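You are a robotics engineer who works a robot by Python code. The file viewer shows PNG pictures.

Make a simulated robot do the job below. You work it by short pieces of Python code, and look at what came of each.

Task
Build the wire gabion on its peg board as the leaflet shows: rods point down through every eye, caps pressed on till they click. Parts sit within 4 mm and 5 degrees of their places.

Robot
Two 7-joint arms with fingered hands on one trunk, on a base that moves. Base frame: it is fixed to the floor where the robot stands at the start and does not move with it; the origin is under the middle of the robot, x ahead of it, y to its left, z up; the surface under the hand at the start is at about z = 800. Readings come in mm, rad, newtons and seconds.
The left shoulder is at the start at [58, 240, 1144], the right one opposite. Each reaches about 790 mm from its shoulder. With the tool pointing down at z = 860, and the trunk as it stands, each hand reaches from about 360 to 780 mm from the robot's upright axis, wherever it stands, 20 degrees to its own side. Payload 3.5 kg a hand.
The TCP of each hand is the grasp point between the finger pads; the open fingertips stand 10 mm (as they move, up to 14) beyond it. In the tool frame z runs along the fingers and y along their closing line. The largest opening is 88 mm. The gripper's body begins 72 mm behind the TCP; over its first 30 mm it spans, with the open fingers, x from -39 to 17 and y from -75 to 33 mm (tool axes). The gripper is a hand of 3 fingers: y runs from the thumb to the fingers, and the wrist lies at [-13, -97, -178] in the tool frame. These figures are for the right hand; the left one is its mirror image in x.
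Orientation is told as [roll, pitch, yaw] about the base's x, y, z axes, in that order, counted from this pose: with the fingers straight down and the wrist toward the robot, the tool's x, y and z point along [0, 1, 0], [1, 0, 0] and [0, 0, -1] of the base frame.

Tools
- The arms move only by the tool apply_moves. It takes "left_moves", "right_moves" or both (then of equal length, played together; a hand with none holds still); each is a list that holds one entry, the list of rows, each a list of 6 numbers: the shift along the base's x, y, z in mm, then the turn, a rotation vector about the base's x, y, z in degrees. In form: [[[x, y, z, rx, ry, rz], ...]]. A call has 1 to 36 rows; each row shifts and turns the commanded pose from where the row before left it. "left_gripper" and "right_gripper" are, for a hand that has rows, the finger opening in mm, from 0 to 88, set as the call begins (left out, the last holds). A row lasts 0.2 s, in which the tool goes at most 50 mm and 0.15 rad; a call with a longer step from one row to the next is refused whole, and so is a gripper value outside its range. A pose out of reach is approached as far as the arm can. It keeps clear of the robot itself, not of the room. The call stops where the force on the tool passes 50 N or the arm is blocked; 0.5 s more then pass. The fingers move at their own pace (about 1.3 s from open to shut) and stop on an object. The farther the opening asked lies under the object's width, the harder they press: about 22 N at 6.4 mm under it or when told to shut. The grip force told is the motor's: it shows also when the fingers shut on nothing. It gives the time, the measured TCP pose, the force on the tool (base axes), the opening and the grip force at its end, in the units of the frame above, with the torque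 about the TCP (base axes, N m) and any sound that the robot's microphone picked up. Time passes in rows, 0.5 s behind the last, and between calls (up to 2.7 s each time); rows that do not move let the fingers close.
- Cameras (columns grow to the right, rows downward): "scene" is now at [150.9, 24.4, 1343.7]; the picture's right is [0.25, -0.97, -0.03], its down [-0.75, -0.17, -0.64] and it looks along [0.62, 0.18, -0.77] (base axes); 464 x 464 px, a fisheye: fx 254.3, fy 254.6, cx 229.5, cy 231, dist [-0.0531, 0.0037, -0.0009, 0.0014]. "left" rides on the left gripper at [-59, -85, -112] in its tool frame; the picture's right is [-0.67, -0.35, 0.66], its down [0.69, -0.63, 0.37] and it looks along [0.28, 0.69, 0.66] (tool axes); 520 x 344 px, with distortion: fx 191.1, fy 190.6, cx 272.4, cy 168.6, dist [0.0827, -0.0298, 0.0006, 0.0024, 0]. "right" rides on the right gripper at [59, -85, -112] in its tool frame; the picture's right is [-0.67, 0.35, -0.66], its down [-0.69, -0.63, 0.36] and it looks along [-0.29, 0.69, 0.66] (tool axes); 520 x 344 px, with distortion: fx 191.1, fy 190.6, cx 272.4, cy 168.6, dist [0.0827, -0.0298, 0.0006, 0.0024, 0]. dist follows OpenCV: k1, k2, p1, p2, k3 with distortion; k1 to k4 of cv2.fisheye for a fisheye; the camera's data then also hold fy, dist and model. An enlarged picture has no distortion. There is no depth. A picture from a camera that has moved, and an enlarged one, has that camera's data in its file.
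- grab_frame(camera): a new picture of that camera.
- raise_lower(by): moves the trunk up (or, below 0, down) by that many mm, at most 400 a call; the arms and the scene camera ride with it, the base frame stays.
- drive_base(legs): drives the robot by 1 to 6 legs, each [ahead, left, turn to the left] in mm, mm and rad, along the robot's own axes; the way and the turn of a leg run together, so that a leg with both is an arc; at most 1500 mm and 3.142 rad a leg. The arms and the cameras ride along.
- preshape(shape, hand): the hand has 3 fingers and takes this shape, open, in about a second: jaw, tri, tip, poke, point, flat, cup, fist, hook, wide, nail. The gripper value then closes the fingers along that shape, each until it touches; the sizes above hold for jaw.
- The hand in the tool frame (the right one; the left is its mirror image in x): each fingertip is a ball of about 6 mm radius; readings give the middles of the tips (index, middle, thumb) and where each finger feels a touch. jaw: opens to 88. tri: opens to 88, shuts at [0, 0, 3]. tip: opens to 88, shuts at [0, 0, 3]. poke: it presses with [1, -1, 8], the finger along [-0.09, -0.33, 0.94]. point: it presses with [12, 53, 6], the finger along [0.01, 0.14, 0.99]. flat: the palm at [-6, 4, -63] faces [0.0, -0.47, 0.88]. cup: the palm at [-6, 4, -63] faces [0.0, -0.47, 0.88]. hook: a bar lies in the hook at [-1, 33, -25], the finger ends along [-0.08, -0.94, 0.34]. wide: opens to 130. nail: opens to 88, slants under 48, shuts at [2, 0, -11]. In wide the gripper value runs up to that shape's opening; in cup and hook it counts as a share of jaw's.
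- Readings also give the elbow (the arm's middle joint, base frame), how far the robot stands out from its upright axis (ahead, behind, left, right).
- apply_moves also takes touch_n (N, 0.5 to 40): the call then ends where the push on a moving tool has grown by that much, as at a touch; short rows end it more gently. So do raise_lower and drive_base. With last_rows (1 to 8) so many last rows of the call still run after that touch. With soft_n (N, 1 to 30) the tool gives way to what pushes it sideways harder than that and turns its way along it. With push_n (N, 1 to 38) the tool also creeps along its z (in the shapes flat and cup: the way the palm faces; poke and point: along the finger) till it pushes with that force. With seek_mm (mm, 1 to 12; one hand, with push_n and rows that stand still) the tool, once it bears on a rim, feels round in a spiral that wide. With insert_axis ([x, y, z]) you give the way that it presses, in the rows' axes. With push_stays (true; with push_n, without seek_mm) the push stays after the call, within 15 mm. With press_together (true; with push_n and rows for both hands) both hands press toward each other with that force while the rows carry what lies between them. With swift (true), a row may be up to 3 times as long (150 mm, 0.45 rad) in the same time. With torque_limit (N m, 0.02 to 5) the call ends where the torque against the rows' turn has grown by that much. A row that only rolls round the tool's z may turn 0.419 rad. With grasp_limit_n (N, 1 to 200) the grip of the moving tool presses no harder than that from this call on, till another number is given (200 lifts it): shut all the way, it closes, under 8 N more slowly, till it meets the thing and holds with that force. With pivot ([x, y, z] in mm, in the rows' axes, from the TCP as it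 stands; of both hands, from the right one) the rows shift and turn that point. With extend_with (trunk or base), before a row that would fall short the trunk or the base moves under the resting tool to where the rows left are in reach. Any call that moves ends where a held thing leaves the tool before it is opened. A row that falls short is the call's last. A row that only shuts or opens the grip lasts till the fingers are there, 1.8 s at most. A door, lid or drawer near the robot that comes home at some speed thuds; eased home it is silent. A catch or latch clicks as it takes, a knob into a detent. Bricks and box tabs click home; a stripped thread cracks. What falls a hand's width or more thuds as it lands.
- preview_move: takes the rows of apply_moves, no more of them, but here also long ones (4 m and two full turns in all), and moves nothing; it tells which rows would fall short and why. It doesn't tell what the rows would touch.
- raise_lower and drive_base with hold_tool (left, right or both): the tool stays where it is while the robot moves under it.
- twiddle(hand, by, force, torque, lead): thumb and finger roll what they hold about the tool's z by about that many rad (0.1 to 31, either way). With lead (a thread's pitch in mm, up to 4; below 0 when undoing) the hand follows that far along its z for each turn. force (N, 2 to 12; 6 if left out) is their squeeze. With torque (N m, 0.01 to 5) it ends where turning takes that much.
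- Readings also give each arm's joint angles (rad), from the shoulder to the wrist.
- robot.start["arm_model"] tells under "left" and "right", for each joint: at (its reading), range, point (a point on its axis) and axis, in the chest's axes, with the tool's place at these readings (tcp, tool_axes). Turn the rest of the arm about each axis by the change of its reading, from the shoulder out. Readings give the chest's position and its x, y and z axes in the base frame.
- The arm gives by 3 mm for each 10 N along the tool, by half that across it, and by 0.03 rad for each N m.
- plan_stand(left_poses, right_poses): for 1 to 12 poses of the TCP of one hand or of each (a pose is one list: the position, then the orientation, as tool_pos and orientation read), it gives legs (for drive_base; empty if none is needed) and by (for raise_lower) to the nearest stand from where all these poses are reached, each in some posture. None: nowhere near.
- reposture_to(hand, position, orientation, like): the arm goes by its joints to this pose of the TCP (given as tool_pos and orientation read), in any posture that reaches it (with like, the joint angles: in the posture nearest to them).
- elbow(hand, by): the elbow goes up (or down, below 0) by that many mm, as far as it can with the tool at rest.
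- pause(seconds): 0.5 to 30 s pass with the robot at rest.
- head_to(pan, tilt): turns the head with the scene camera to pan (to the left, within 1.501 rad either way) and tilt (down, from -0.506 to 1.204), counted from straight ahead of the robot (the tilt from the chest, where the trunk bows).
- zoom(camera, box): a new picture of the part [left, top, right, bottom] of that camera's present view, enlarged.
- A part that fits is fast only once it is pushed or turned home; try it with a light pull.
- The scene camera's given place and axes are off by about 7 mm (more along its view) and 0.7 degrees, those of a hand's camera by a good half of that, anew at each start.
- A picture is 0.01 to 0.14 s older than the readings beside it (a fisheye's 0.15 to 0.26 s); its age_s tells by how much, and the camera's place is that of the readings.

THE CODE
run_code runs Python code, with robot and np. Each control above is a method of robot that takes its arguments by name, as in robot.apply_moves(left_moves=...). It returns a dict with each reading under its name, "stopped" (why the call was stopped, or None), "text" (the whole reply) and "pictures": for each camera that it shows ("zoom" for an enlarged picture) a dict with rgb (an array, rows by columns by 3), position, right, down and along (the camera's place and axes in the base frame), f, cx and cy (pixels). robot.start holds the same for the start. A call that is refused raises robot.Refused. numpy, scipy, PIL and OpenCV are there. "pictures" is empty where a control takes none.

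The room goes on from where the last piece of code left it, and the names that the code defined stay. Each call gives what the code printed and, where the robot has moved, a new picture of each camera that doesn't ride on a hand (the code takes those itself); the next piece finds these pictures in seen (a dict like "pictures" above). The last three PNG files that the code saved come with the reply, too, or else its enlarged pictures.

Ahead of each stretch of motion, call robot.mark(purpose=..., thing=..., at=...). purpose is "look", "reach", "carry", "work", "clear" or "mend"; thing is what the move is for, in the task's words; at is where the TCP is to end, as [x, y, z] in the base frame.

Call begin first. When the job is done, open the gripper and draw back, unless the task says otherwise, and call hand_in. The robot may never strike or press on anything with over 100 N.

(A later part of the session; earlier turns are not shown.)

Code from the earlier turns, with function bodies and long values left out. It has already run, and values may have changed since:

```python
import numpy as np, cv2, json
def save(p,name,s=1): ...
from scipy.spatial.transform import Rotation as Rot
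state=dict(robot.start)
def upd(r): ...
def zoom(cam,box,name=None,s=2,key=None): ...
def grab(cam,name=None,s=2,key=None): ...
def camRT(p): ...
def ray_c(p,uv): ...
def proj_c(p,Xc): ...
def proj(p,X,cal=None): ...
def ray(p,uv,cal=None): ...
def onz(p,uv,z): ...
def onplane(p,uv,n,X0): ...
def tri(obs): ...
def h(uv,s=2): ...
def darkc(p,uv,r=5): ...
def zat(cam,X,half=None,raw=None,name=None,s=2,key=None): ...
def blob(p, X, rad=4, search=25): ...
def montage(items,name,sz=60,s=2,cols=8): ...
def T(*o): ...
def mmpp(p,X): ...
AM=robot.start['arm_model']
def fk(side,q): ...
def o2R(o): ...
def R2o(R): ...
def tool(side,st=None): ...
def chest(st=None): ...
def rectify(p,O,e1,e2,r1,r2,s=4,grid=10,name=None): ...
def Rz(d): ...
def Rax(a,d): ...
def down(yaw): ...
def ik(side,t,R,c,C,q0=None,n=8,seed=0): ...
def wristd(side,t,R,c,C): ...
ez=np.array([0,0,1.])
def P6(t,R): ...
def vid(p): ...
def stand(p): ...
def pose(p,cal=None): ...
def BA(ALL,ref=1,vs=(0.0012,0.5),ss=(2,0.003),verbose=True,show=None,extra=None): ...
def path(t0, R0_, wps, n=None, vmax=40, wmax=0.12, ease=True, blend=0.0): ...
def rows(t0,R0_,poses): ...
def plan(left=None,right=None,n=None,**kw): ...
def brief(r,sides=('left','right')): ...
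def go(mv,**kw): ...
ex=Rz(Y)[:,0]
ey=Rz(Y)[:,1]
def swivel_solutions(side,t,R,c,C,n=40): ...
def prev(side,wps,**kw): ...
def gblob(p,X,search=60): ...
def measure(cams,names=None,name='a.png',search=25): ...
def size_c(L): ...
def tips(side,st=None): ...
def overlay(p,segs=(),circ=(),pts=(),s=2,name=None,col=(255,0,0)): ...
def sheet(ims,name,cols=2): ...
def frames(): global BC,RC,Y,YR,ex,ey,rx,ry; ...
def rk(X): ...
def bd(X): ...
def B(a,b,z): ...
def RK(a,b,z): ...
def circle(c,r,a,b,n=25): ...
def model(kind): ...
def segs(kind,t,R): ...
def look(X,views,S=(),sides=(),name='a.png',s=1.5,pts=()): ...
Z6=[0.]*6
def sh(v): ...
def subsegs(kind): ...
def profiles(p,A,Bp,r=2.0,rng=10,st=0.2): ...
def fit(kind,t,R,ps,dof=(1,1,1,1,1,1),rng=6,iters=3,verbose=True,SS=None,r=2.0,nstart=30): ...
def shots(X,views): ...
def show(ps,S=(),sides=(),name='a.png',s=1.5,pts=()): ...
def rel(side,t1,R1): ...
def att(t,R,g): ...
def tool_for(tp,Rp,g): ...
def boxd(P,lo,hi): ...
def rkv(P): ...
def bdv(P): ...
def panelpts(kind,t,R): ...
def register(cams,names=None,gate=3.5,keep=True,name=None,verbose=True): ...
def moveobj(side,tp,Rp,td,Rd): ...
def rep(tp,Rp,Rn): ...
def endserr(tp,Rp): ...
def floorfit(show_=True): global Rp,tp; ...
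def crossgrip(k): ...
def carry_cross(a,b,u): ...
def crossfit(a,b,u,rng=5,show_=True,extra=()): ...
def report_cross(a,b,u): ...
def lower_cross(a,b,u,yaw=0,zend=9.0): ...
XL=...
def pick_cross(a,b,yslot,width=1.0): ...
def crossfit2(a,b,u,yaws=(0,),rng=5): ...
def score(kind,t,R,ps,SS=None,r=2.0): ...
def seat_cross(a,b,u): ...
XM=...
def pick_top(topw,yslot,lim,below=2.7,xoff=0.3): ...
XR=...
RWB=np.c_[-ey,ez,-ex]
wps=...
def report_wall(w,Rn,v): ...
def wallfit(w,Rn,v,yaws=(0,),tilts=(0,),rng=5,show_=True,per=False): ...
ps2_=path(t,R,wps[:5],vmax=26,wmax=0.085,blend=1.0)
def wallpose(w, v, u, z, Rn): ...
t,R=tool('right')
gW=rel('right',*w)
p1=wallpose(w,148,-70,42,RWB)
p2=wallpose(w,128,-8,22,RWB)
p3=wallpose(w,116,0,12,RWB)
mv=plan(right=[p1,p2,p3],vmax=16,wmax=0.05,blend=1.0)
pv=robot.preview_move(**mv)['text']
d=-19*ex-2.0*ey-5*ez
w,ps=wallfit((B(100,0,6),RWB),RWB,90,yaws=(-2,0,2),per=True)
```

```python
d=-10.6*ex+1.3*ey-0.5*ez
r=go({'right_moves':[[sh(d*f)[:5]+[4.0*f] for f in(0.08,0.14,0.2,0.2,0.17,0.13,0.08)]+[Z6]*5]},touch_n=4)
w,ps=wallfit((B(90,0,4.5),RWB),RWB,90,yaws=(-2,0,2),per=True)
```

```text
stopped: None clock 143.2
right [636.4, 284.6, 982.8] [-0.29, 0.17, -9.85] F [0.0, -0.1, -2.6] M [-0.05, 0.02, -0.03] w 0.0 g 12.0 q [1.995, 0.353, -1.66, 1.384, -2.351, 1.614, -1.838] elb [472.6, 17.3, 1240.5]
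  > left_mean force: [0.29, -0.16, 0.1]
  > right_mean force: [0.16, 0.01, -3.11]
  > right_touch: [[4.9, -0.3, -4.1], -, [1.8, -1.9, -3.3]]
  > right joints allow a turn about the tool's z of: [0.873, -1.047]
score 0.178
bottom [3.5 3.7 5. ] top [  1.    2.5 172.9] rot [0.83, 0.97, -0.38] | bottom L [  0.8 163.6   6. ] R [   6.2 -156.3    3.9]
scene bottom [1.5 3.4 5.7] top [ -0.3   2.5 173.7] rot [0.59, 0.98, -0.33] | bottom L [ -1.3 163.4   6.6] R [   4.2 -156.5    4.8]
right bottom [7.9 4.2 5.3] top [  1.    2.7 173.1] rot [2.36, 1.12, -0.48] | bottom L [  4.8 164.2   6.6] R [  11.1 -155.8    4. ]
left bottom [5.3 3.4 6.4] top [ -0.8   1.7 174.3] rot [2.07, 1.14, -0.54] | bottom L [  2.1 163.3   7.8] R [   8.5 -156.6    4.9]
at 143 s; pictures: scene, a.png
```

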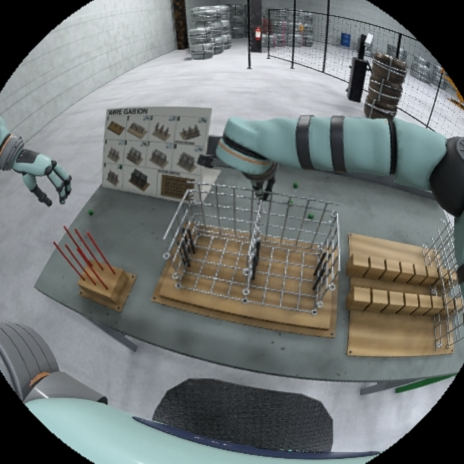

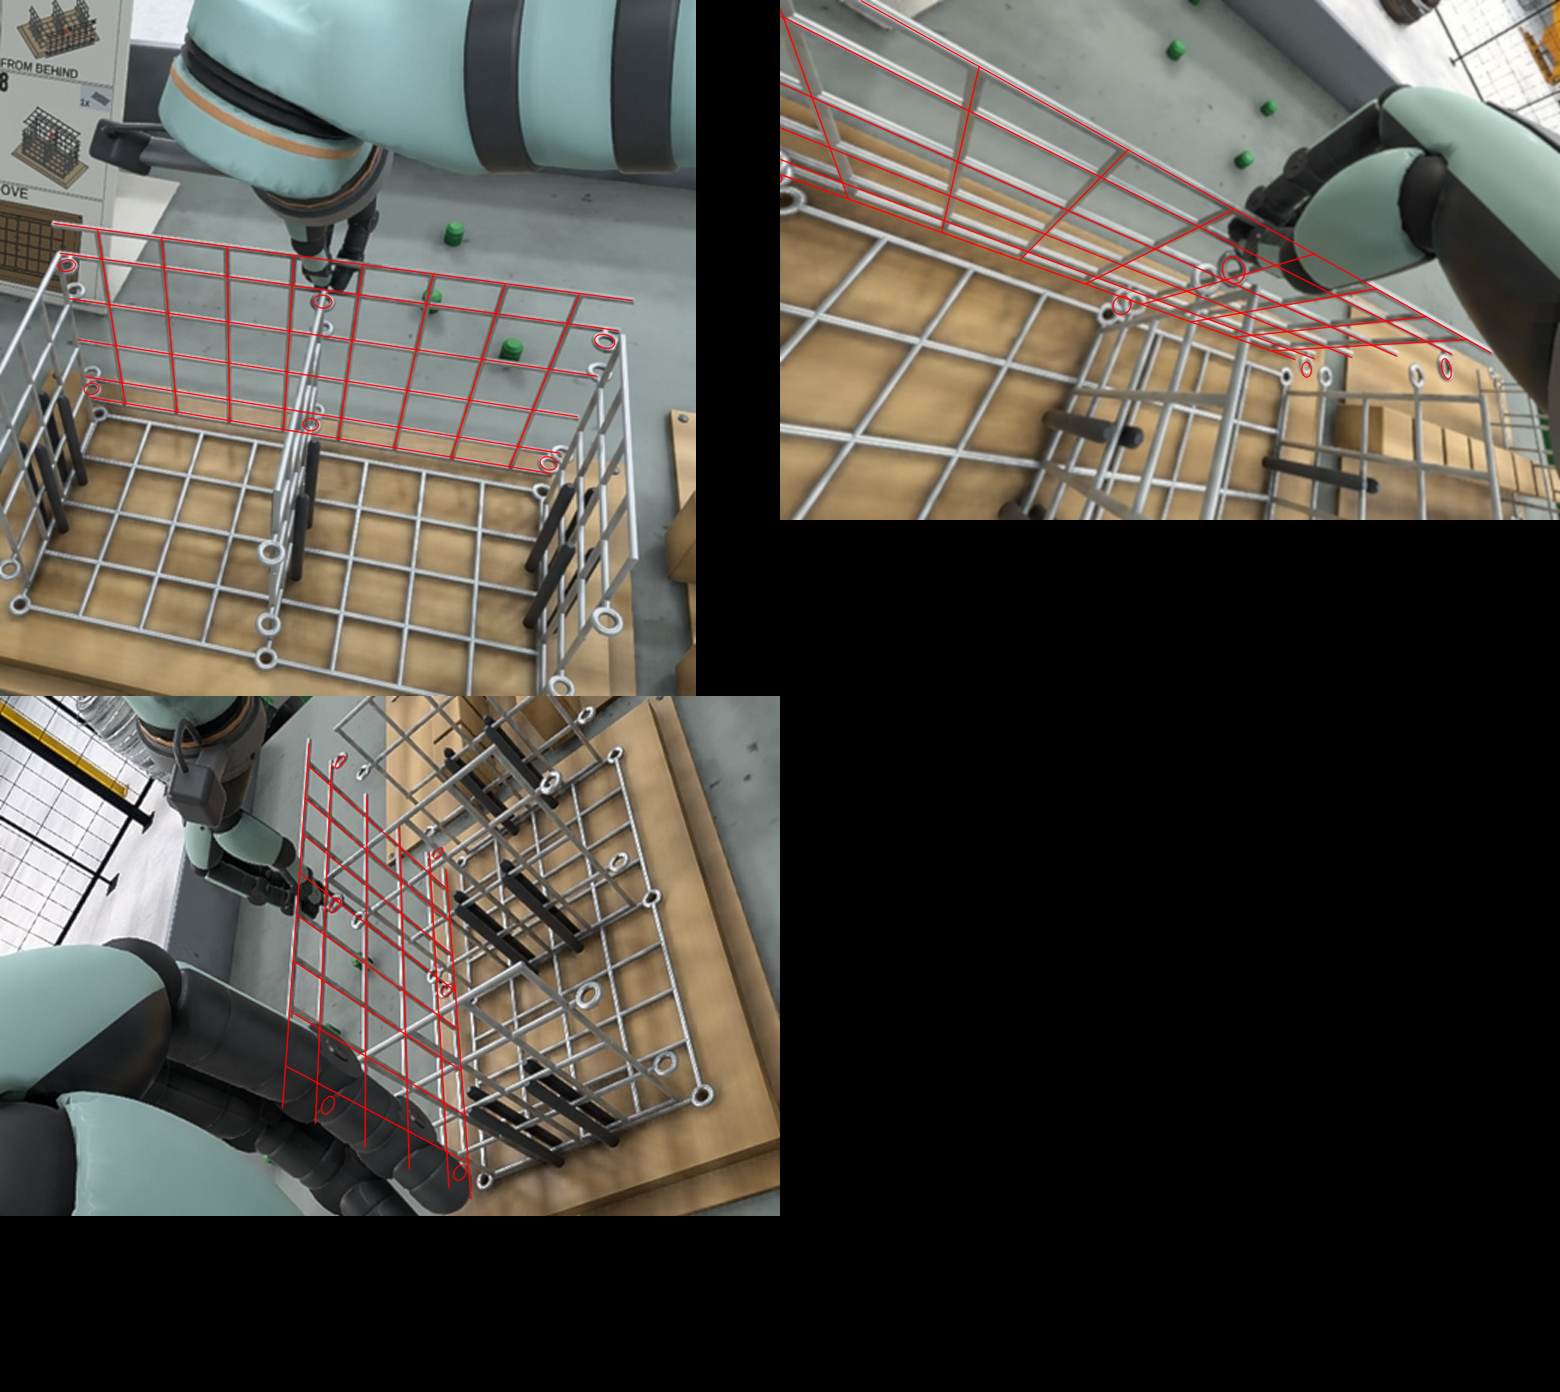

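```python
d=-0.8*ex-2.9*ey-0.5*ez
r=go({'right_moves':[[sh(d*f)[:5]+[-0.8*f] for f in(0.15,0.35,0.35,0.15)]+[Z6]*14]},touch_n=4)
w,ps=wallfit((B(90,0,4.5),RWB),RWB,90,yaws=(-1,1),per=True,show_=False)
```

```text
stopped: None clock 147.1
right [634.1, 281.4, 983.0] [-0.46, 0.29, -10.49] F [0.2, -0.6, -3.2] M [0.02, -0.01, -0.05] w 0.0 g 12.0 q [1.995, 0.36, -1.663, 1.395, -2.351, 1.62, -1.827] elb [473.5, 14.2, 1242.3]
  > left_mean force: [-0.09, -0.09, 0.01]
  > right_mean force: [0.06, -0.13, -3.11]
  > right_touch: [[7.2, -0.1, -7.4], [-7.5, 0.6, -1.8], [1.8, -1.8, -7.6]]
  > right joints allow a turn about the tool's z of: [0.873, -1.222]
score 0.22
bottom [5.1 2.6 5.6] top [ -0.7  -0.3 173.4] rot [1.99, 1.01, -0.97] | bottom L [  2.2 162.5   8.2] R [   7.9 -157.4    2.9]
scene bottom [4.2 2.5 6.2] top [ -1.8  -0.5 174.1] rot [2.06, 1.18, -1.02] | bottom L [  0.9 162.4   9. ] R [   7.6 -157.4    3.4]
right bottom [5.9 3.3 7.2] top [ -1.3   0.  175.1] rot [2.48, 1.15, -1.11] | bottom L [  2.6 163.3  10.3] R [   9.2 -156.6    4.2]
left bottom [4.7 2.  6.3] top [ -1.8  -1.5 174.1] rot [2.25, 1.17, -1.15] | bottom L [  1.4 161.9   9.4] R [   8.1 -158.     3.1]
at 147 s; pictures: scene, 1649_zoom.png, 1651_zoom.png, 1653_zoom.png
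```

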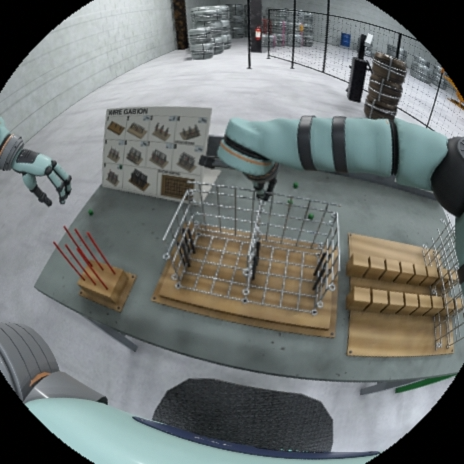

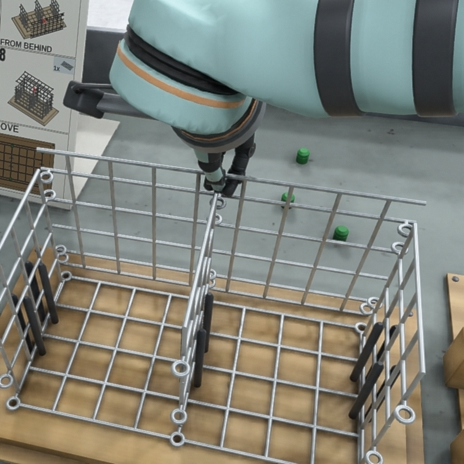

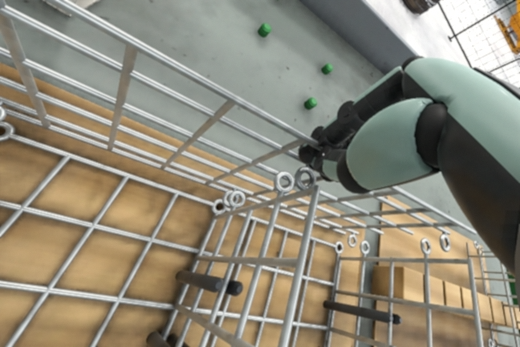

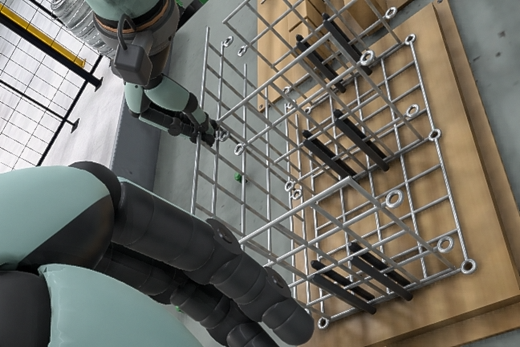

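```python
d=0.8*ex+2.5*ez
r=go({'right_moves':[[sh(d*f)[:5]+[-2.0*f] for f in(0.25,0.35,0.25,0.15)]+[Z6]*10]},grasp_limit_n=5)
w,ps=wallfit((B(91,0,5),RWB),RWB,90,yaws=(-1,1),per=True,show_=False)
```

```text
stopped: None clock 150.0
right [634.4, 281.6, 985.8] [0.0, 0.23, -12.38] F [-0.9, -0.2, -2.7] M [0.04, 0.03, 0.03] w 0.0 g 4.9 q [2.004, 0.353, -1.665, 1.381, -2.346, 1.637, -1.813] elb [470.3, 16.0, 1242.5]
  > left_mean force: [0.0, -0.03, 0.04]
  > right_mean force: [0.19, -0.09, -3.2]
  > right_touch: [[4.9, -0.6, -10.2], [-7.7, -0.1, -0.8], [0.1, -2.1, -3.0]]
  > right joints allow a turn about the tool's z of: [0.873, -1.222]
score 0.214
bottom [0.8 0.4 9.2] top [ -2.8  -1.7 177.1] rot [1.22, -0.77, -0.74] | bottom L [  3.  160.4  11.3] R [  -1.3 -159.6    7.1]
scene bottom [0.4 0.3 8.2] top [ -1.5  -1.7 176.2] rot [0.66, -0.78, -0.7] | bottom L [  2.6 160.3  10.2] R [  -1.7 -159.7    6.2]
right bottom [3.9 1.7 8.6] top [  0.   -0.6 176.6] rot [1.33, -0.75, -0.8] | bottom L [  6.  161.7  10.9] R [   1.9 -158.2    6.4]
left bottom [ 1.2 -0.1  8.8] top [ -2.2  -2.3 176.7] rot [1.16, -0.87, -0.74] | bottom L [  3.6 159.8  10.9] R [  -1.2 -160.1    6.7]
at 150 s; pictures: scene, 1681_zoom.png, 1683_zoom.png, 1685_zoom.png
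```

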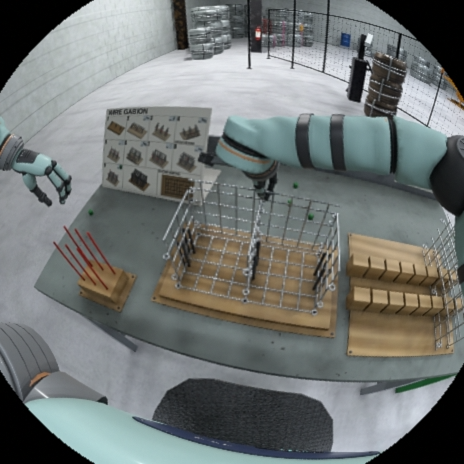

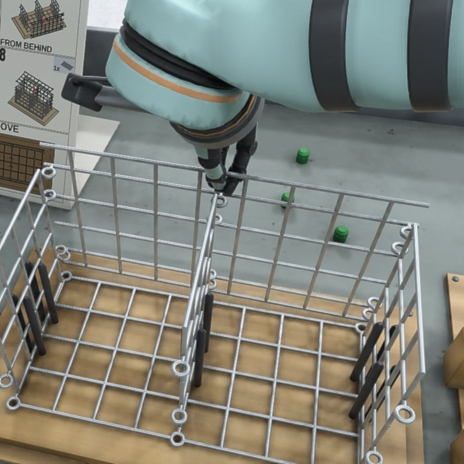

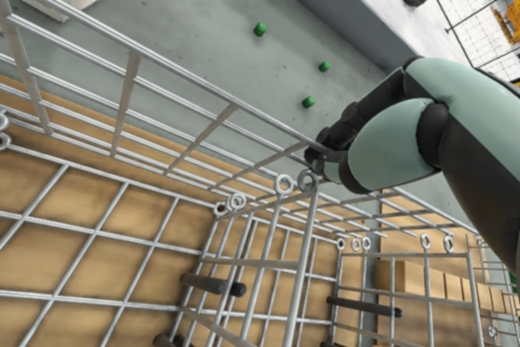

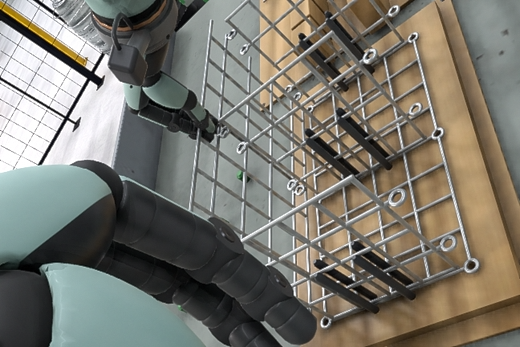

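```python
rw=[sh(0.2*ex-1.5*ez)[:5]+[0.4],sh(0.1*ex-1.5*ez)[:5]+[0.4],sh(-1.3*ez),sh(0.8*ey-1.3*ez),sh(0.7*ey-1.3*ez),sh(1.2*ex-0.3*ez),Z6,Z6]
r=go({'right_moves':[rw]},touch_n=6)
w,ps=wallfit((B(90,0,3),RWB),RWB,90,per=True,show_=True)
def allcross():
    global XL,XM,XR
    out=[]
    for nm,X,u in(('L',XL,160),('M',XM,0),('R',XR,-160)):
        ps=shots(X[0]+80*ez,[('scene',45),('right',130),('left',60)]); X=fit('cross',*X,ps,rng=2,verbose=False,nstart=15); print(nm,end=' '); report_cross(*X,u); out.append(X)
    XL,XM,XR=out
allcross()
```

```text
stopped: None clock 152.0
right [637.3, 282.6, 979.7] [-0.06, 0.29, -11.86] F [0.0, -1.1, 1.0] M [0.02, 0.04, -0.01] w 0.0 g 5.1 q [1.99, 0.344, -1.669, 1.37, -2.351, 1.623, -1.812] elb [474.4, 21.2, 1240.8]
  > left_mean force: [0.17, 0.12, 0.15]
  > right_mean force: [0.32, -0.71, 0.18]
  > right_touch: [[5.2, 0.2, -10.2], -, [0.4, -2.9, -1.2]]
  > right joints allow a turn about the tool's z of: [0.873, -1.222]
score 0.199
bottom [ 1.9 -1.   3.5] top [ -2.1  -0.5 171.5] rot [1.38, 0.78, 0.18] | bottom L [ -0.3 159.    3. ] R [   4.1 -161.     4.1]
scene bottom [ 1.8 -0.8  3. ] top [ -1.5  -0.7 170.9] rot [1.14, 1.07, 0.03] | bottom L [ -1.1 159.2   2.8] R [   4.8 -160.8    3.1]
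right bottom [3.6 0.1 2.4] top [  0.3   0.  170.4] rot [1.15, 1.05, -0.0] | bottom L [  0.7 160.1   2.4] R [   6.6 -159.9    2.4]
left bottom [ 1.8 -1.5  3. ] top [ -1.2  -1.6 171. ] rot [1.02, 1.02, -0.02] | bottom L [ -1.  158.4   3.1] R [   4.7 -161.5    3. ]
L bottom [-1.4  0.3  6.9] top [ -1.8   0.3 166.9] rot [-0.02, 0.87, 0.13]
M bottom [0.9 0.3 6.2] top [  0.3  -0.6 166.2] rot [0.3, 0.71, 0.21]
R bottom [-0.8 -0.1  7.1] top [ -1.1  -0.4 167.1] rot [0.1, -0.12, 0.13]
at 152 s; pictures: scene, a.png
```

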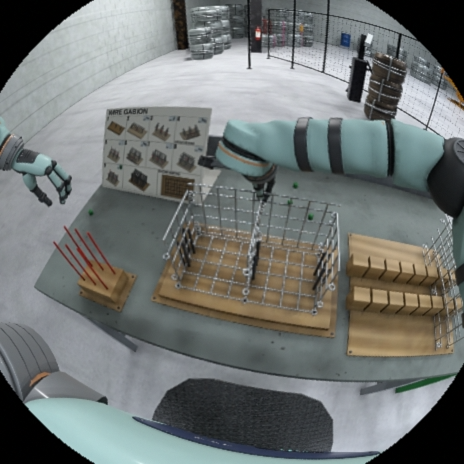

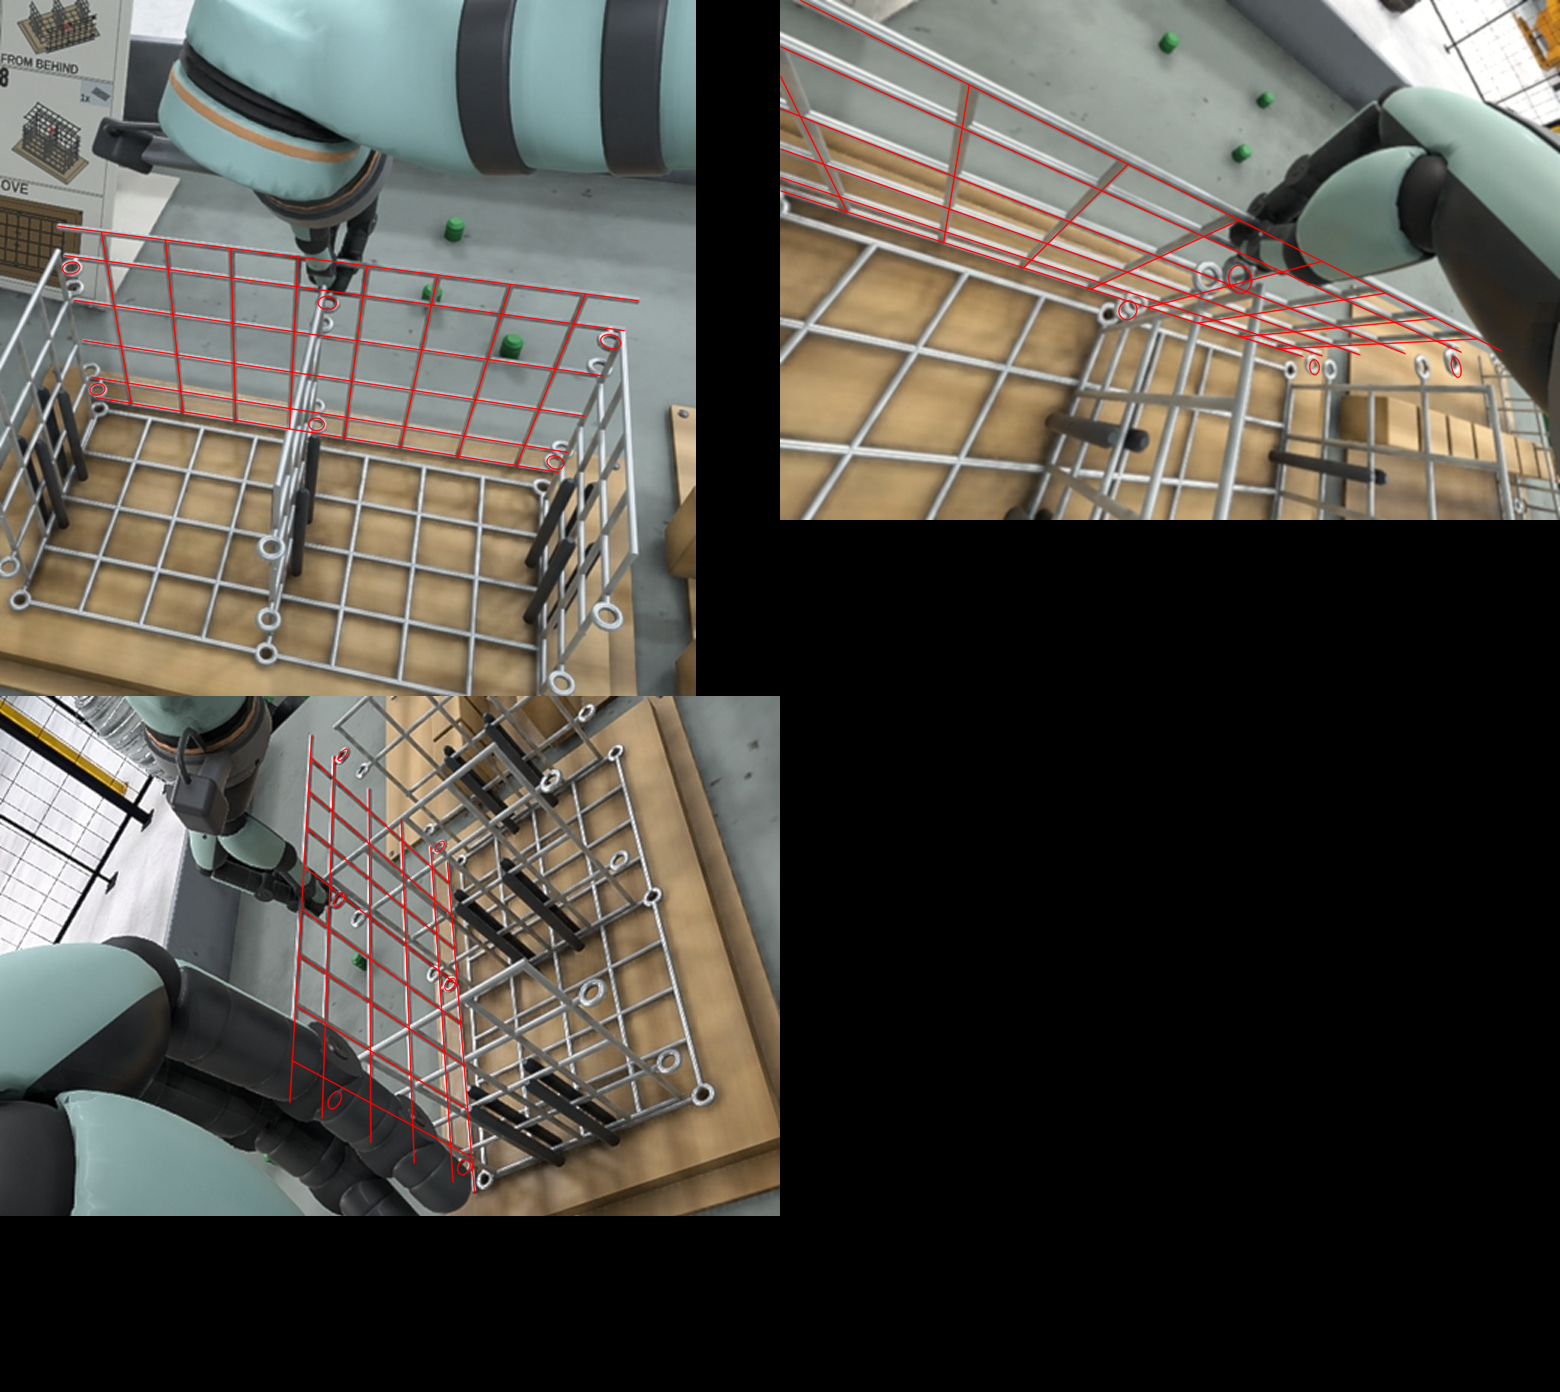

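```python
a=grab('scene'); b=grab('left'); c=grab('right')
save(a,'s.png',2)
sheet([overlay(b,s=1.5),overlay(c,s=1.5)],'h.png',cols=2)
p=zat('scene',np.array([728,640,925.]),half=60,name='l.png',s=2)
print(state['text'])
```

```text
clock: 152.0
left_tool_pos: [398.9, 601.3, 1109.1]
left_orientation: [0.005, 0.0, -1.047]
left_ft_force: [-0.6, -0.3, 0.3]
left_mean force: [0.17, 0.12, 0.15]
left_wrist_torque: [0.02, -0.02, 0.0]
left_grip_width: 21.5
left_grasp_force: 0.1
left_shape: jaw
left_fingertips: [[-5.1, 15.5, 3.0], [9.0, 16.6, 2.6], [-0.7, -18.0, 3.8]]
left_joint angles: [2.021, 2.168, -1.679, 1.965, 2.852, -1.602, -0.48]
left_elbow: [75.1, 692.5, 1235.2]
right_tool_pos: [637.3, 282.6, 979.7]
right_orientation: [-0.001, 0.005, -0.207]
right_ft_force: [0.0, -1.1, 1.0]
right_mean force: [0.32, -0.71, 0.18]
right_wrist_torque: [0.02, 0.04, -0.01]
right_grip_width: 0.0
right_grasp_force: 5.1
right_shape: jaw
right_fingertips: [[4.5, -1.4, 2.7], [-9.0, -1.7, 2.8], [-1.1, -1.0, 2.2]]
right_touch: [[5.2, 0.2, -10.2], -, [0.4, -2.9, -1.2]]
right_joint angles: [1.99, 0.344, -1.669, 1.37, -2.351, 1.623, -1.812]
right_elbow: [474.4, 21.2, 1240.8]
right joints allow a turn about the tool's z of: [0.873, -1.222]
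trunk travel left (down, up): [-225.0, 230.0]
robot x, y, heading: [92.3, 165.7, 0.091]
stands out: [587.0, 250.0, 590.0, 299.0]
chest position: [110.4, 171.1, 1148.7]
chest axes: [[0.9858, 0.0896, -0.1421], [-0.0908, 0.9959, -0.0018], [0.1414, 0.0147, 0.9898]]
head pan, tilt: [0.251, 0.733]
at 152 s; pictures: s.png, h.png, l.png
```

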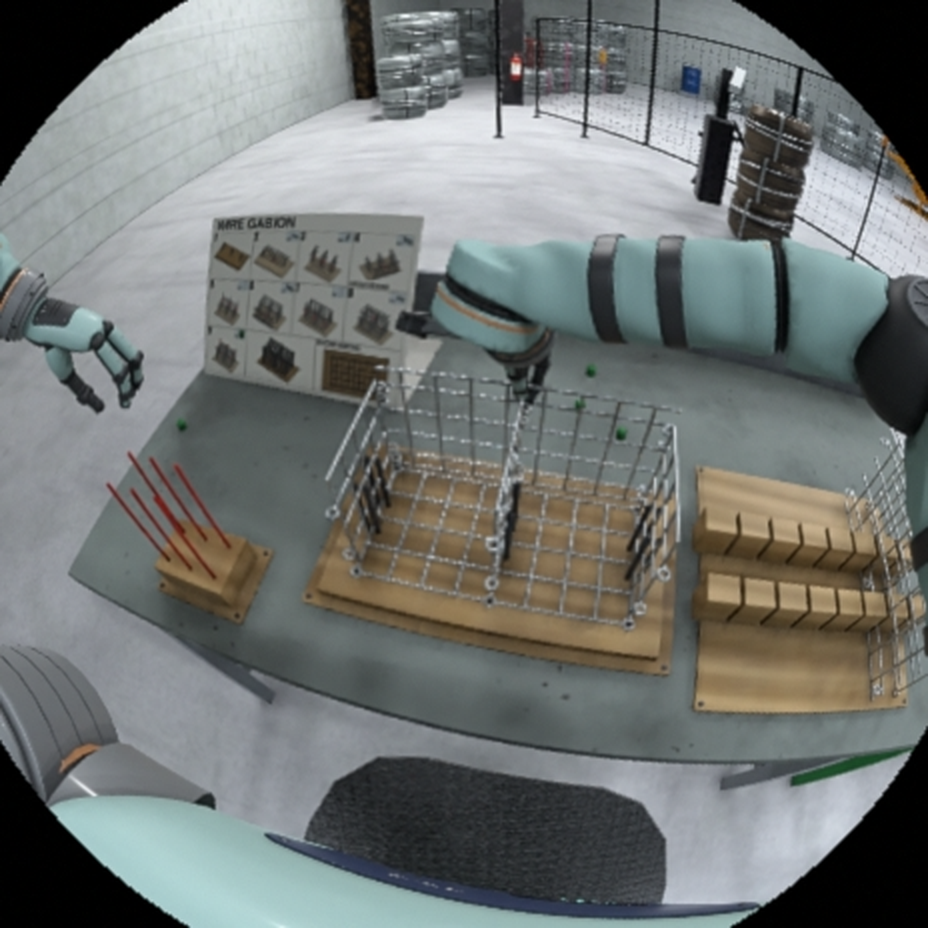

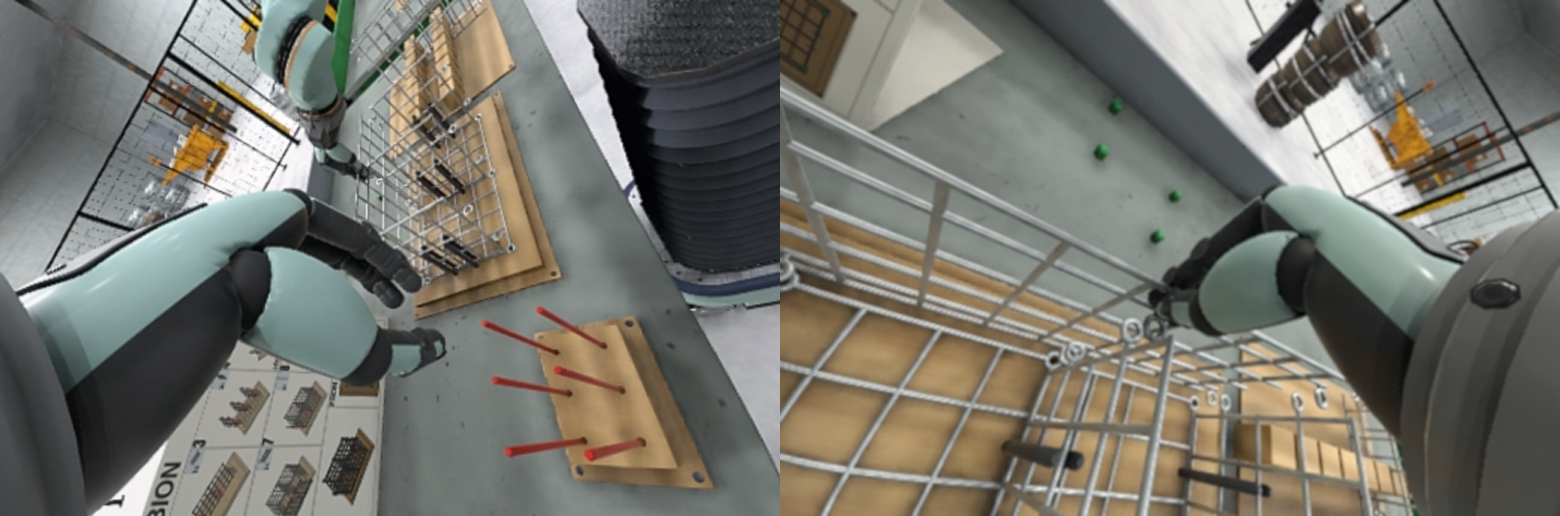

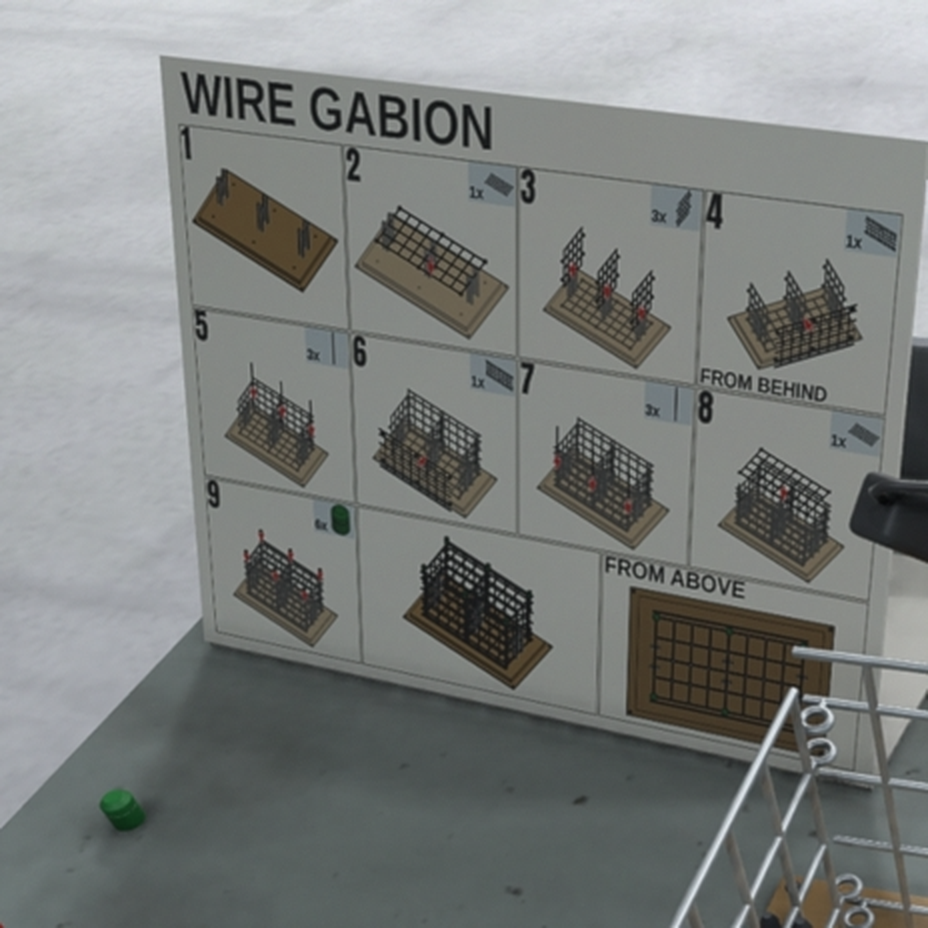

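```python
w,ps=wallfit(w,RWB,90,rng=2,show_=False,per=True)
allcross()
p1=zat('scene',np.array([390,620,930.]),half=45); p2=zat('left',np.array([390,620,930.]),half=90)
save(p1,'a.png',2); save(p2,'b.png',2); print(p1['key'],p2['key'])
print(AM['left']['range'])
```

```text
score 0.2
bottom [ 2.2 -0.9  3.4] top [ -2.   -0.6 171.3] rot [1.45, 0.88, 0.11] | bottom L [ -0.2 159.1   3.1] R [   4.7 -160.9    3.7]
scene bottom [ 1.7 -0.8  3. ] top [ -1.6  -0.7 171. ] rot [1.14, 1.06, 0.02] | bottom L [ -1.3 159.2   2.9] R [   4.7 -160.8    3.1]
right bottom [3.6 0.1 2.4] top [  0.2   0.  170.4] rot [1.14, 1.05, -0.02] | bottom L [  0.6 160.1   2.4] R [   6.5 -159.9    2.4]
left bottom [ 1.7 -1.2  3.1] top [ -1.2  -1.4 171.1] rot [0.99, 1.04, -0.05] | bottom L [ -1.2 158.7   3.2] R [   4.6 -161.2    3. ]
L bottom [-1.4  0.1  6.8] top [ -1.7   0.2 166.8] rot [-0.03, 0.83, 0.13]
M bottom [0.9 0.2 6.1] top [  0.3  -0.5 166.1] rot [0.26, 0.73, 0.23]
R bottom [-0.8 -0.1  7.1] top [ -1.1  -0.4 167.1] rot [0.1, -0.12, 0.13]
z1232 z1233
[[-1.15192, 2.96706], [-0.40143, 2.56563], [-2.56563, 2.56563], [0.03491, 2.51327], [-2.86234, 2.86234], [-2.86234, 2.86234], [-3.00197, 3.00197]]
at 152 s; pictures: a.png, b.png
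```

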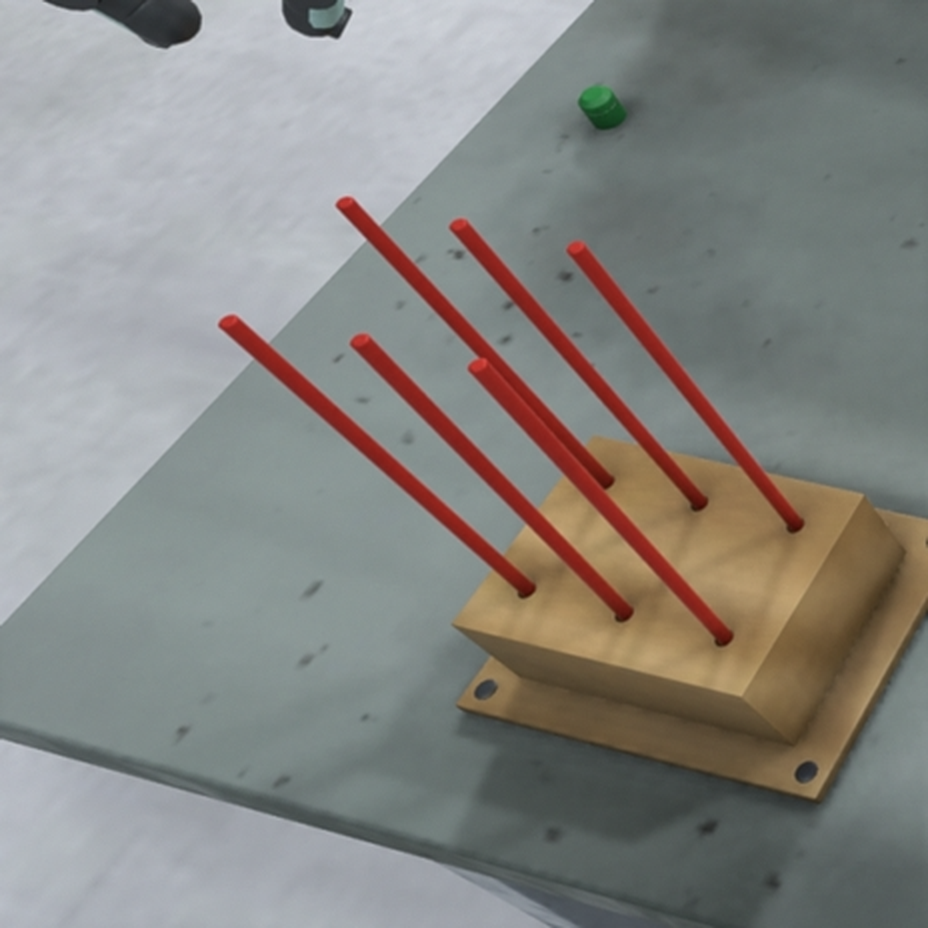

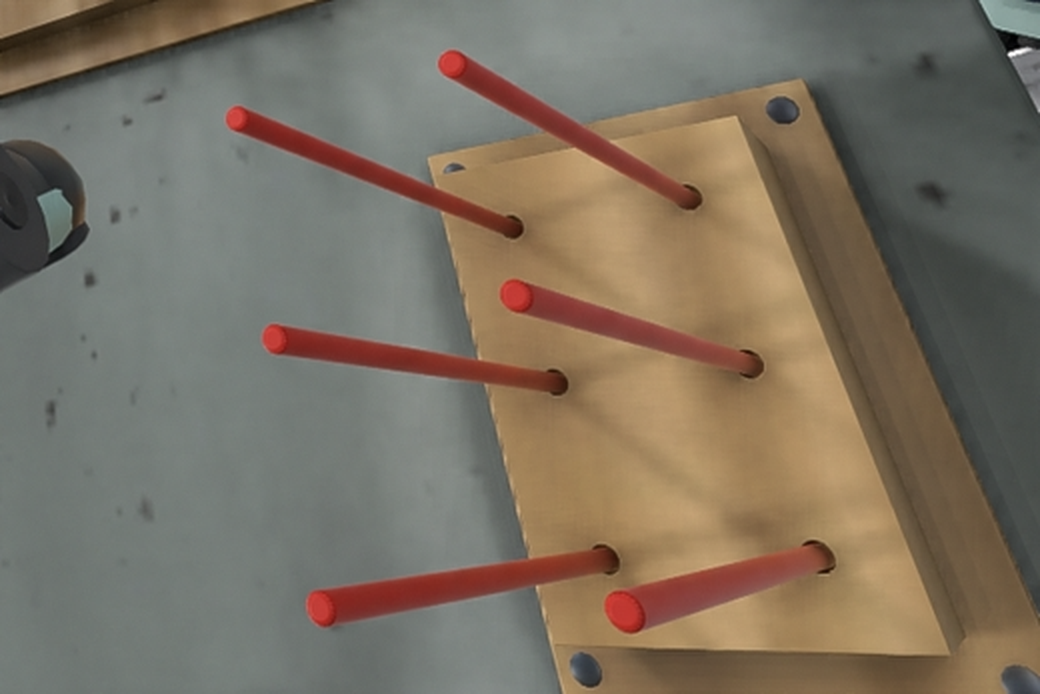

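```python
k1,k2='z1232','z1233'
obs={'BR':((576,247),(238,119),(794,524),(511,227)),'BM':((459,225),(275,339),(698,503),(555,382)),'BL':((345,203),(321,608),(606,481),(605,559)),
'FR':((478,366),(452,64),(723,637),(689,197)),'FM':((360,341),(516,296),(623,613),(749,364)),'FL':((228,322),(624,610),(525,591),(818,557))}
RODS={}
for n,(a,b,c,d) in obs.items():
    X,e=T((k1,a),(k2,b)); Hh,e2=T((k1,c),(k2,d)); RODS[n]=(X,Hh); print(n,X,e,Hh,e2,'lean',np.degrees((X-Hh)[:2]/(X-Hh)[2]))
c_,C_=chest()
def fam(side,t,R,n=30):
    S=swivel_solutions(side,t,R,c_,C_,n)
    out=[]
    for sg in(1,-1):
        s=[x for x in S if x[0][5]*sg>0]
        if s:
            b=max(s,key=lambda x:x[2]); out.append('%s m%.2f q%s el%s'%('A' if sg>0 else 'B',b[2],b[0].round(2).tolist(),b[1].round(0).tolist()))
    return out
for yaw in(-60,-30,0):
  for nm,t in(('pick',[415,585,995]),('overL',[613,440,1190]),('downL',[613,440,1000]),('overR',[641,121,1190]),('downR',[641,121,1000]),('overFR',[482,107,1190])):
    print(yaw,nm,*fam('left',np.array(t,float),down(yaw),16),sep='\n    ')
```

```text
BR [ 414.9  583.  1005.1] [0.1 0.1] [412.1 582.4 850.4] [0. 0.] lean [1.  0.2]
BM [ 411.4  622.9 1004.9] [0.1 0.1] [408.4 622.2 850.1] [0.1 0.1] lean [1.1 0.2]
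BL [ 407.8  662.8 1004.9] [0.2 0.2] [405.3 662.1 849.6] [0.1 0.1] lean [0.9 0.3]
FR [ 372.8  579.1 1004.9] [0.1 0.1] [367.  578.3 850.2] [0.2 0.2] lean [2.1 0.3]
FM [ 369.4  617.5 1004.8] [0.1 0.1] [363.6 618.3 850. ] [0.1 0.1] lean [ 2.1 -0.3]
FL [ 362.8  658.6 1005. ] [0.1 0.1] [359.9 658.3 849.5] [0.3 0.3] lean [1.1 0.1]
-60
    pick
    A m0.46 q[1.23, 2.08, -1.35, 2.06, -0.94, 1.05, 1.64] el[105.0, 689.0, 1263.0]
    B m0.25 q[2.31, 0.46, 2.31, 2.04, -1.22, -1.88, -2.29] el[399.0, 439.0, 1335.0]
-60
    overL
    A m0.90 q[1.6, 1.17, -0.77, 1.38, -1.79, 1.86, 2.11] el[349.0, 627.0, 1220.0]
    B m0.42 q[2.42, 0.06, 2.15, 1.38, -0.62, -2.37, -0.98] el[386.0, 317.0, 1335.0]
-60
    downL
    A m0.79 q[1.56, 1.32, -1.39, 1.63, -1.31, 1.05, 2.21] el[318.0, 654.0, 1208.0]
    B m0.14 q[1.81, -0.25, 1.75, 1.63, 0.26, -2.72, -0.83] el[426.0, 287.0, 1144.0]
-60
    overR
    A m0.41 q[2.3, 0.54, -1.71, 1.08, -1.05, 1.14, 2.59] el[398.0, 410.0, 1339.0]
    B m0.53 q[2.07, 0.52, -1.25, 1.08, 2.34, -1.39, 0.31] el[425.0, 422.0, 1288.0]
-60
    downR
    A m0.30 q[2.18, 0.45, -2.04, 1.34, -0.78, 0.53, 2.7] el[423.0, 403.0, 1294.0]
    B m0.73 q[1.42, 0.33, -0.8, 1.33, 1.63, -1.52, 0.43] el[441.0, 431.0, 1089.0]
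-60
    overFR
    A m0.06 q[1.71, 0.37, -0.59, 1.77, -2.49, 2.1, 2.94] el[450.0, 420.0, 1187.0]
    B m0.72 q[2.04, 0.68, -1.07, 1.78, 2.14, -1.44, 0.94] el[414.0, 474.0, 1295.0]
-30
    pick
    A m0.32 q[-0.21, 1.26, 0.62, 2.2, -1.98, 1.56, 2.49] el[75.0, 701.0, 1070.0]
    B m0.26 q[2.12, 0.23, 2.12, 2.25, -0.64, -2.17, -1.83] el[431.0, 392.0, 1273.0]
-30
    overL
    A m0.23 q[1.57, 1.24, -0.74, 1.61, -2.03, 1.75, 2.77] el[333.0, 640.0, 1221.0]
    B m0.65 q[1.63, 1.27, -0.84, 1.61, 2.21, -1.68, 0.68] el[326.0, 642.0, 1233.0]
-30
    downL
    A m0.11 q[0.86, 0.34, 0.21, 1.82, 2.75, 2.56, 1.84] el[356.0, 499.0, 954.0]
    B m0.66 q[1.49, 1.37, -1.29, 1.86, 1.8, -0.98, 0.52] el[302.0, 665.0, 1203.0]
-30
    overR
    A m0.02 q[1.8, 0.28, -0.63, 1.22, -2.8, 2.03, 2.98] el[448.0, 386.0, 1204.0]
    B m0.83 q[1.94, 0.43, -0.95, 1.23, 1.86, -1.75, 1.14] el[439.0, 411.0, 1251.0]
-30
    downR
    A m0.60 q[2.03, 0.5, -1.73, 1.48, -1.94, 0.89, -2.41] el[435.0, 422.0, 1264.0]
    B m0.90 q[1.79, 0.49, -1.4, 1.48, 1.55, -1.2, 1.22] el[447.0, 442.0, 1200.0]
-30
    overFR
    A m0.58 q[2.39, 0.71, -1.42, 1.84, -1.81, 1.35, -2.38] el[364.0, 451.0, 1377.0]
    B m0.58 q[2.39, 0.71, -1.42, 1.84, 2.1, -1.35, 1.52] el[365.0, 451.0, 1377.0]
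0
    pick
    A m0.11 q[-0.67, 1.52, 0.84, 2.36, -2.15, 1.2, -2.89] el[52.0, 705.0, 1166.0]
    B m0.10 q[0.41, 2.46, -0.72, 2.41, 1.42, -0.23, 0.92] el[106.0, 617.0, 1365.0]
0
    overL
    A m0.29 q[2.48, 1.31, -2.0, 1.74, -1.7, 1.23, -2.71] el[274.0, 607.0, 1358.0]
    B m0.78 q[1.6, 1.2, -0.75, 1.74, 2.01, -1.99, 1.43] el[342.0, 632.0, 1224.0]
0
    downL
    A m0.53 q[1.67, 1.34, -1.49, 1.98, -2.3, 1.19, -2.36] el[315.0, 652.0, 1228.0]
    B m0.54 q[1.36, 1.28, -1.09, 1.97, 1.5, -1.41, 1.41] el[317.0, 659.0, 1175.0]
0
    overR
    A m0.55 q[2.28, 0.44, -1.49, 1.18, -2.05, 1.63, -2.46] el[401.0, 381.0, 1333.0]
    B m0.76 q[2.21, 0.43, -1.36, 1.18, 2.0, -1.74, 1.7] el[412.0, 383.0, 1316.0]
0
    downR
    A m0.54 q[1.98, 0.39, -1.59, 1.43, -2.32, 1.42, -2.04] el[441.0, 394.0, 1241.0]
    B m0.78 q[1.89, 0.38, -1.48, 1.43, 1.59, -1.53, 1.92] el[446.0, 401.0, 1218.0]
0
    overFR
    A m0.19 q[2.1, 0.43, -0.99, 1.75, -2.67, 2.39, -2.42] el[422.0, 395.0, 1296.0]
    B m0.52 q[2.13, 0.45, -1.03, 1.75, 2.25, -2.31, 2.48] el[417.0, 398.0, 1306.0]
at 152 s; pictures: none, as the robot has not moved
```

```python
for yaw in(-45,-35,-25):
    S=swivel_solutions('left',np.array([415,585,1000.]),down(yaw),c_,C_,60)
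    S=[s for s in S if s[0][5]<0 and s[0][2]<0.5]
    S.sort(key=lambda s:s[1][2])
    print(yaw)
    for s in S[::max(1,len(S)//6)]: print('  ',s[0].round(2),s[1].round(0),round(s[2],2))
for yaw in(-45,-35):
    R=down(yaw)
    wps=[([415,585,1030],R),([415,585,1000],R),([415,585,1080],R),([613,440,1195],R),([613,440,1002],R)]
    prev('left',wps)
```

```text
-45
   [ 1.9  2.2 -1.9  2.1  2.4 -1.  -0.5] [  75.  692. 1231.] 0.36
   [ 0.9  2.2 -1.1  2.1  2.7 -0.8 -0.8] [  92.  674. 1291.] 0.13
   [ 0.2  2.4 -0.6  2.1 -2.9 -0.7 -1.5] [ 139.  622. 1362.] 0.01
   [ 0.1  2.5 -0.6  2.1 -2.8 -0.7 -1.5] [ 143.  618. 1366.] 0.06
   [ 0.1  2.5 -0.6  2.1 -2.8 -0.7 -1.5] [ 144.  617. 1366.] 0.07
   [ 0.   2.6 -0.6  2.1 -2.5 -0.7 -1.7] [ 165.  595. 1382.] 0.0
-35
   [ 1.1  2.2 -1.2  2.2  2.5 -0.7 -0.5] [  77.  674. 1286.] 0.29
   [ 0.6  2.3 -0.9  2.2  2.8 -0.6 -0.9] [  98.  651. 1327.] 0.02
   [ 0.6  2.3 -0.8  2.2  2.9 -0.6 -0.9] [  99.  650. 1329.] 0.0
   [ 0.2  2.5 -0.7  2.2 -2.9 -0.5 -1.4] [ 131.  615. 1369.] 0.01
   [ 0.2  2.5 -0.7  2.2 -2.9 -0.5 -1.4] [ 131.  615. 1369.] 0.01
   [ 0.2  2.5 -0.7  2.2 -2.9 -0.5 -1.4] [ 131.  615. 1369.] 0.01
   [ 0.2  2.5 -0.7  2.2 -2.8 -0.5 -1.4] [ 133.  613. 1370.] 0.03
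   [ 0.1  2.6 -0.6  2.2 -2.6 -0.6 -1.6] [ 151.  595. 1384.] 0.01
-25
   [ 1.4  2.2 -1.5  2.3  2.2 -0.7 -0.1] [  63.  678. 1267.] 0.22
   [ 0.2  2.5 -0.7  2.2 -2.9 -0.4 -1.4] [ 126.  607. 1375.] 0.0
   [ 0.2  2.5 -0.7  2.2 -2.9 -0.4 -1.4] [ 126.  607. 1375.] 0.0
   [ 0.2  2.5 -0.7  2.2 -2.8 -0.4 -1.4] [ 128.  605. 1377.] 0.04
   [ 0.2  2.5 -0.7  2.2 -2.8 -0.4 -1.4] [ 129.  605. 1378.] 0.05
   [ 0.2  2.5 -0.7  2.2 -2.6 -0.4 -1.6] [ 138.  595. 1385.] 0.01
18 every row is in reach
left fingertips at the last pose, as now bent (base frame): [[620.0, 424.0, 1000.0], [631.0, 433.0, 1000.0], [600.0, 451.0, 1000.0]]
19 every row is in reach
left fingertips at the last pose, as now bent (base frame): [[623.0, 425.0, 1000.0], [632.0, 436.0, 1000.0], [598.0, 449.0, 1000.0]]
at 152 s; pictures: scene
```

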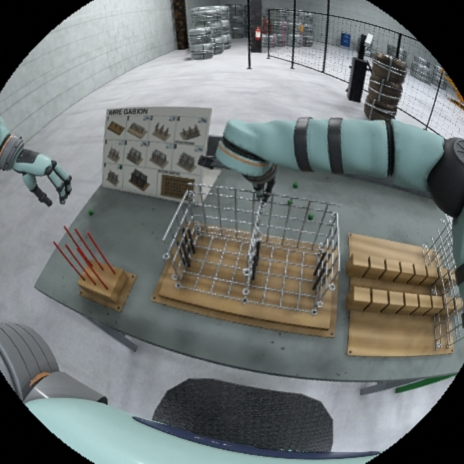

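```python
RL=down(-45); GOFF=np.array([2,0.5,0.])
X=RODS['BR'][0]; tg=X-RL@GOFF
robot.mark(purpose='reach',thing='first back rod',at=[float(tg[0]),float(tg[1]),1001.])
tr,Rr=tool('right')
mv=plan(left=[(tg+[0,0,14],RL)],right=[(tr+1.7*ex,Rr)],n=5)
r=go(mv,left_gripper=22)
register(['scene','left'],verbose=False)
ps=shots(X,[('scene',20),('left',45)])
show(ps,[],['left'],pts=[X],s=1.5)
t,R=tool('left'); print('rod top in tool',R.T@(X-t),state['left_fingertips'])
```

```text
stopped: None clock 154.2
left [414.1, 580.5, 1020.3] [0.0, -0.06, -45.09] F [-0.2, 0.1, 0.0] M [-0.04, 0.02, 0.03] w 21.5 g 0.1 q [1.878, 2.185, -1.826, 2.171, 2.464, -1.065, -0.454] elb [68.6, 693.3, 1236.1]
right [638.4, 282.9, 978.8] [-0.06, 0.29, -11.86] F [0.4, 0.1, -1.2] M [0.03, -0.01, -0.01] w 0.0 g 4.9 q [1.99, 0.344, -1.669, 1.367, -2.349, 1.621, -1.815] elb [474.0, 20.7, 1237.8]
  > right_touch: [[5.0, 0.3, -11.3], -, [-0.5, -2.1, -2.5]]
  > left joints allow a turn about the tool's z of: [0.524, -0.873]
  > right joints allow a turn about the tool's z of: [0.873, -1.222]
rod top in tool [ 2.3 -1.3 15.2] [[-5.1, 15.5, 3.0], [9.0, 16.6, 2.6], [-0.7, -18.0, 3.8]]
at 154 s; pictures: scene, a.png
```

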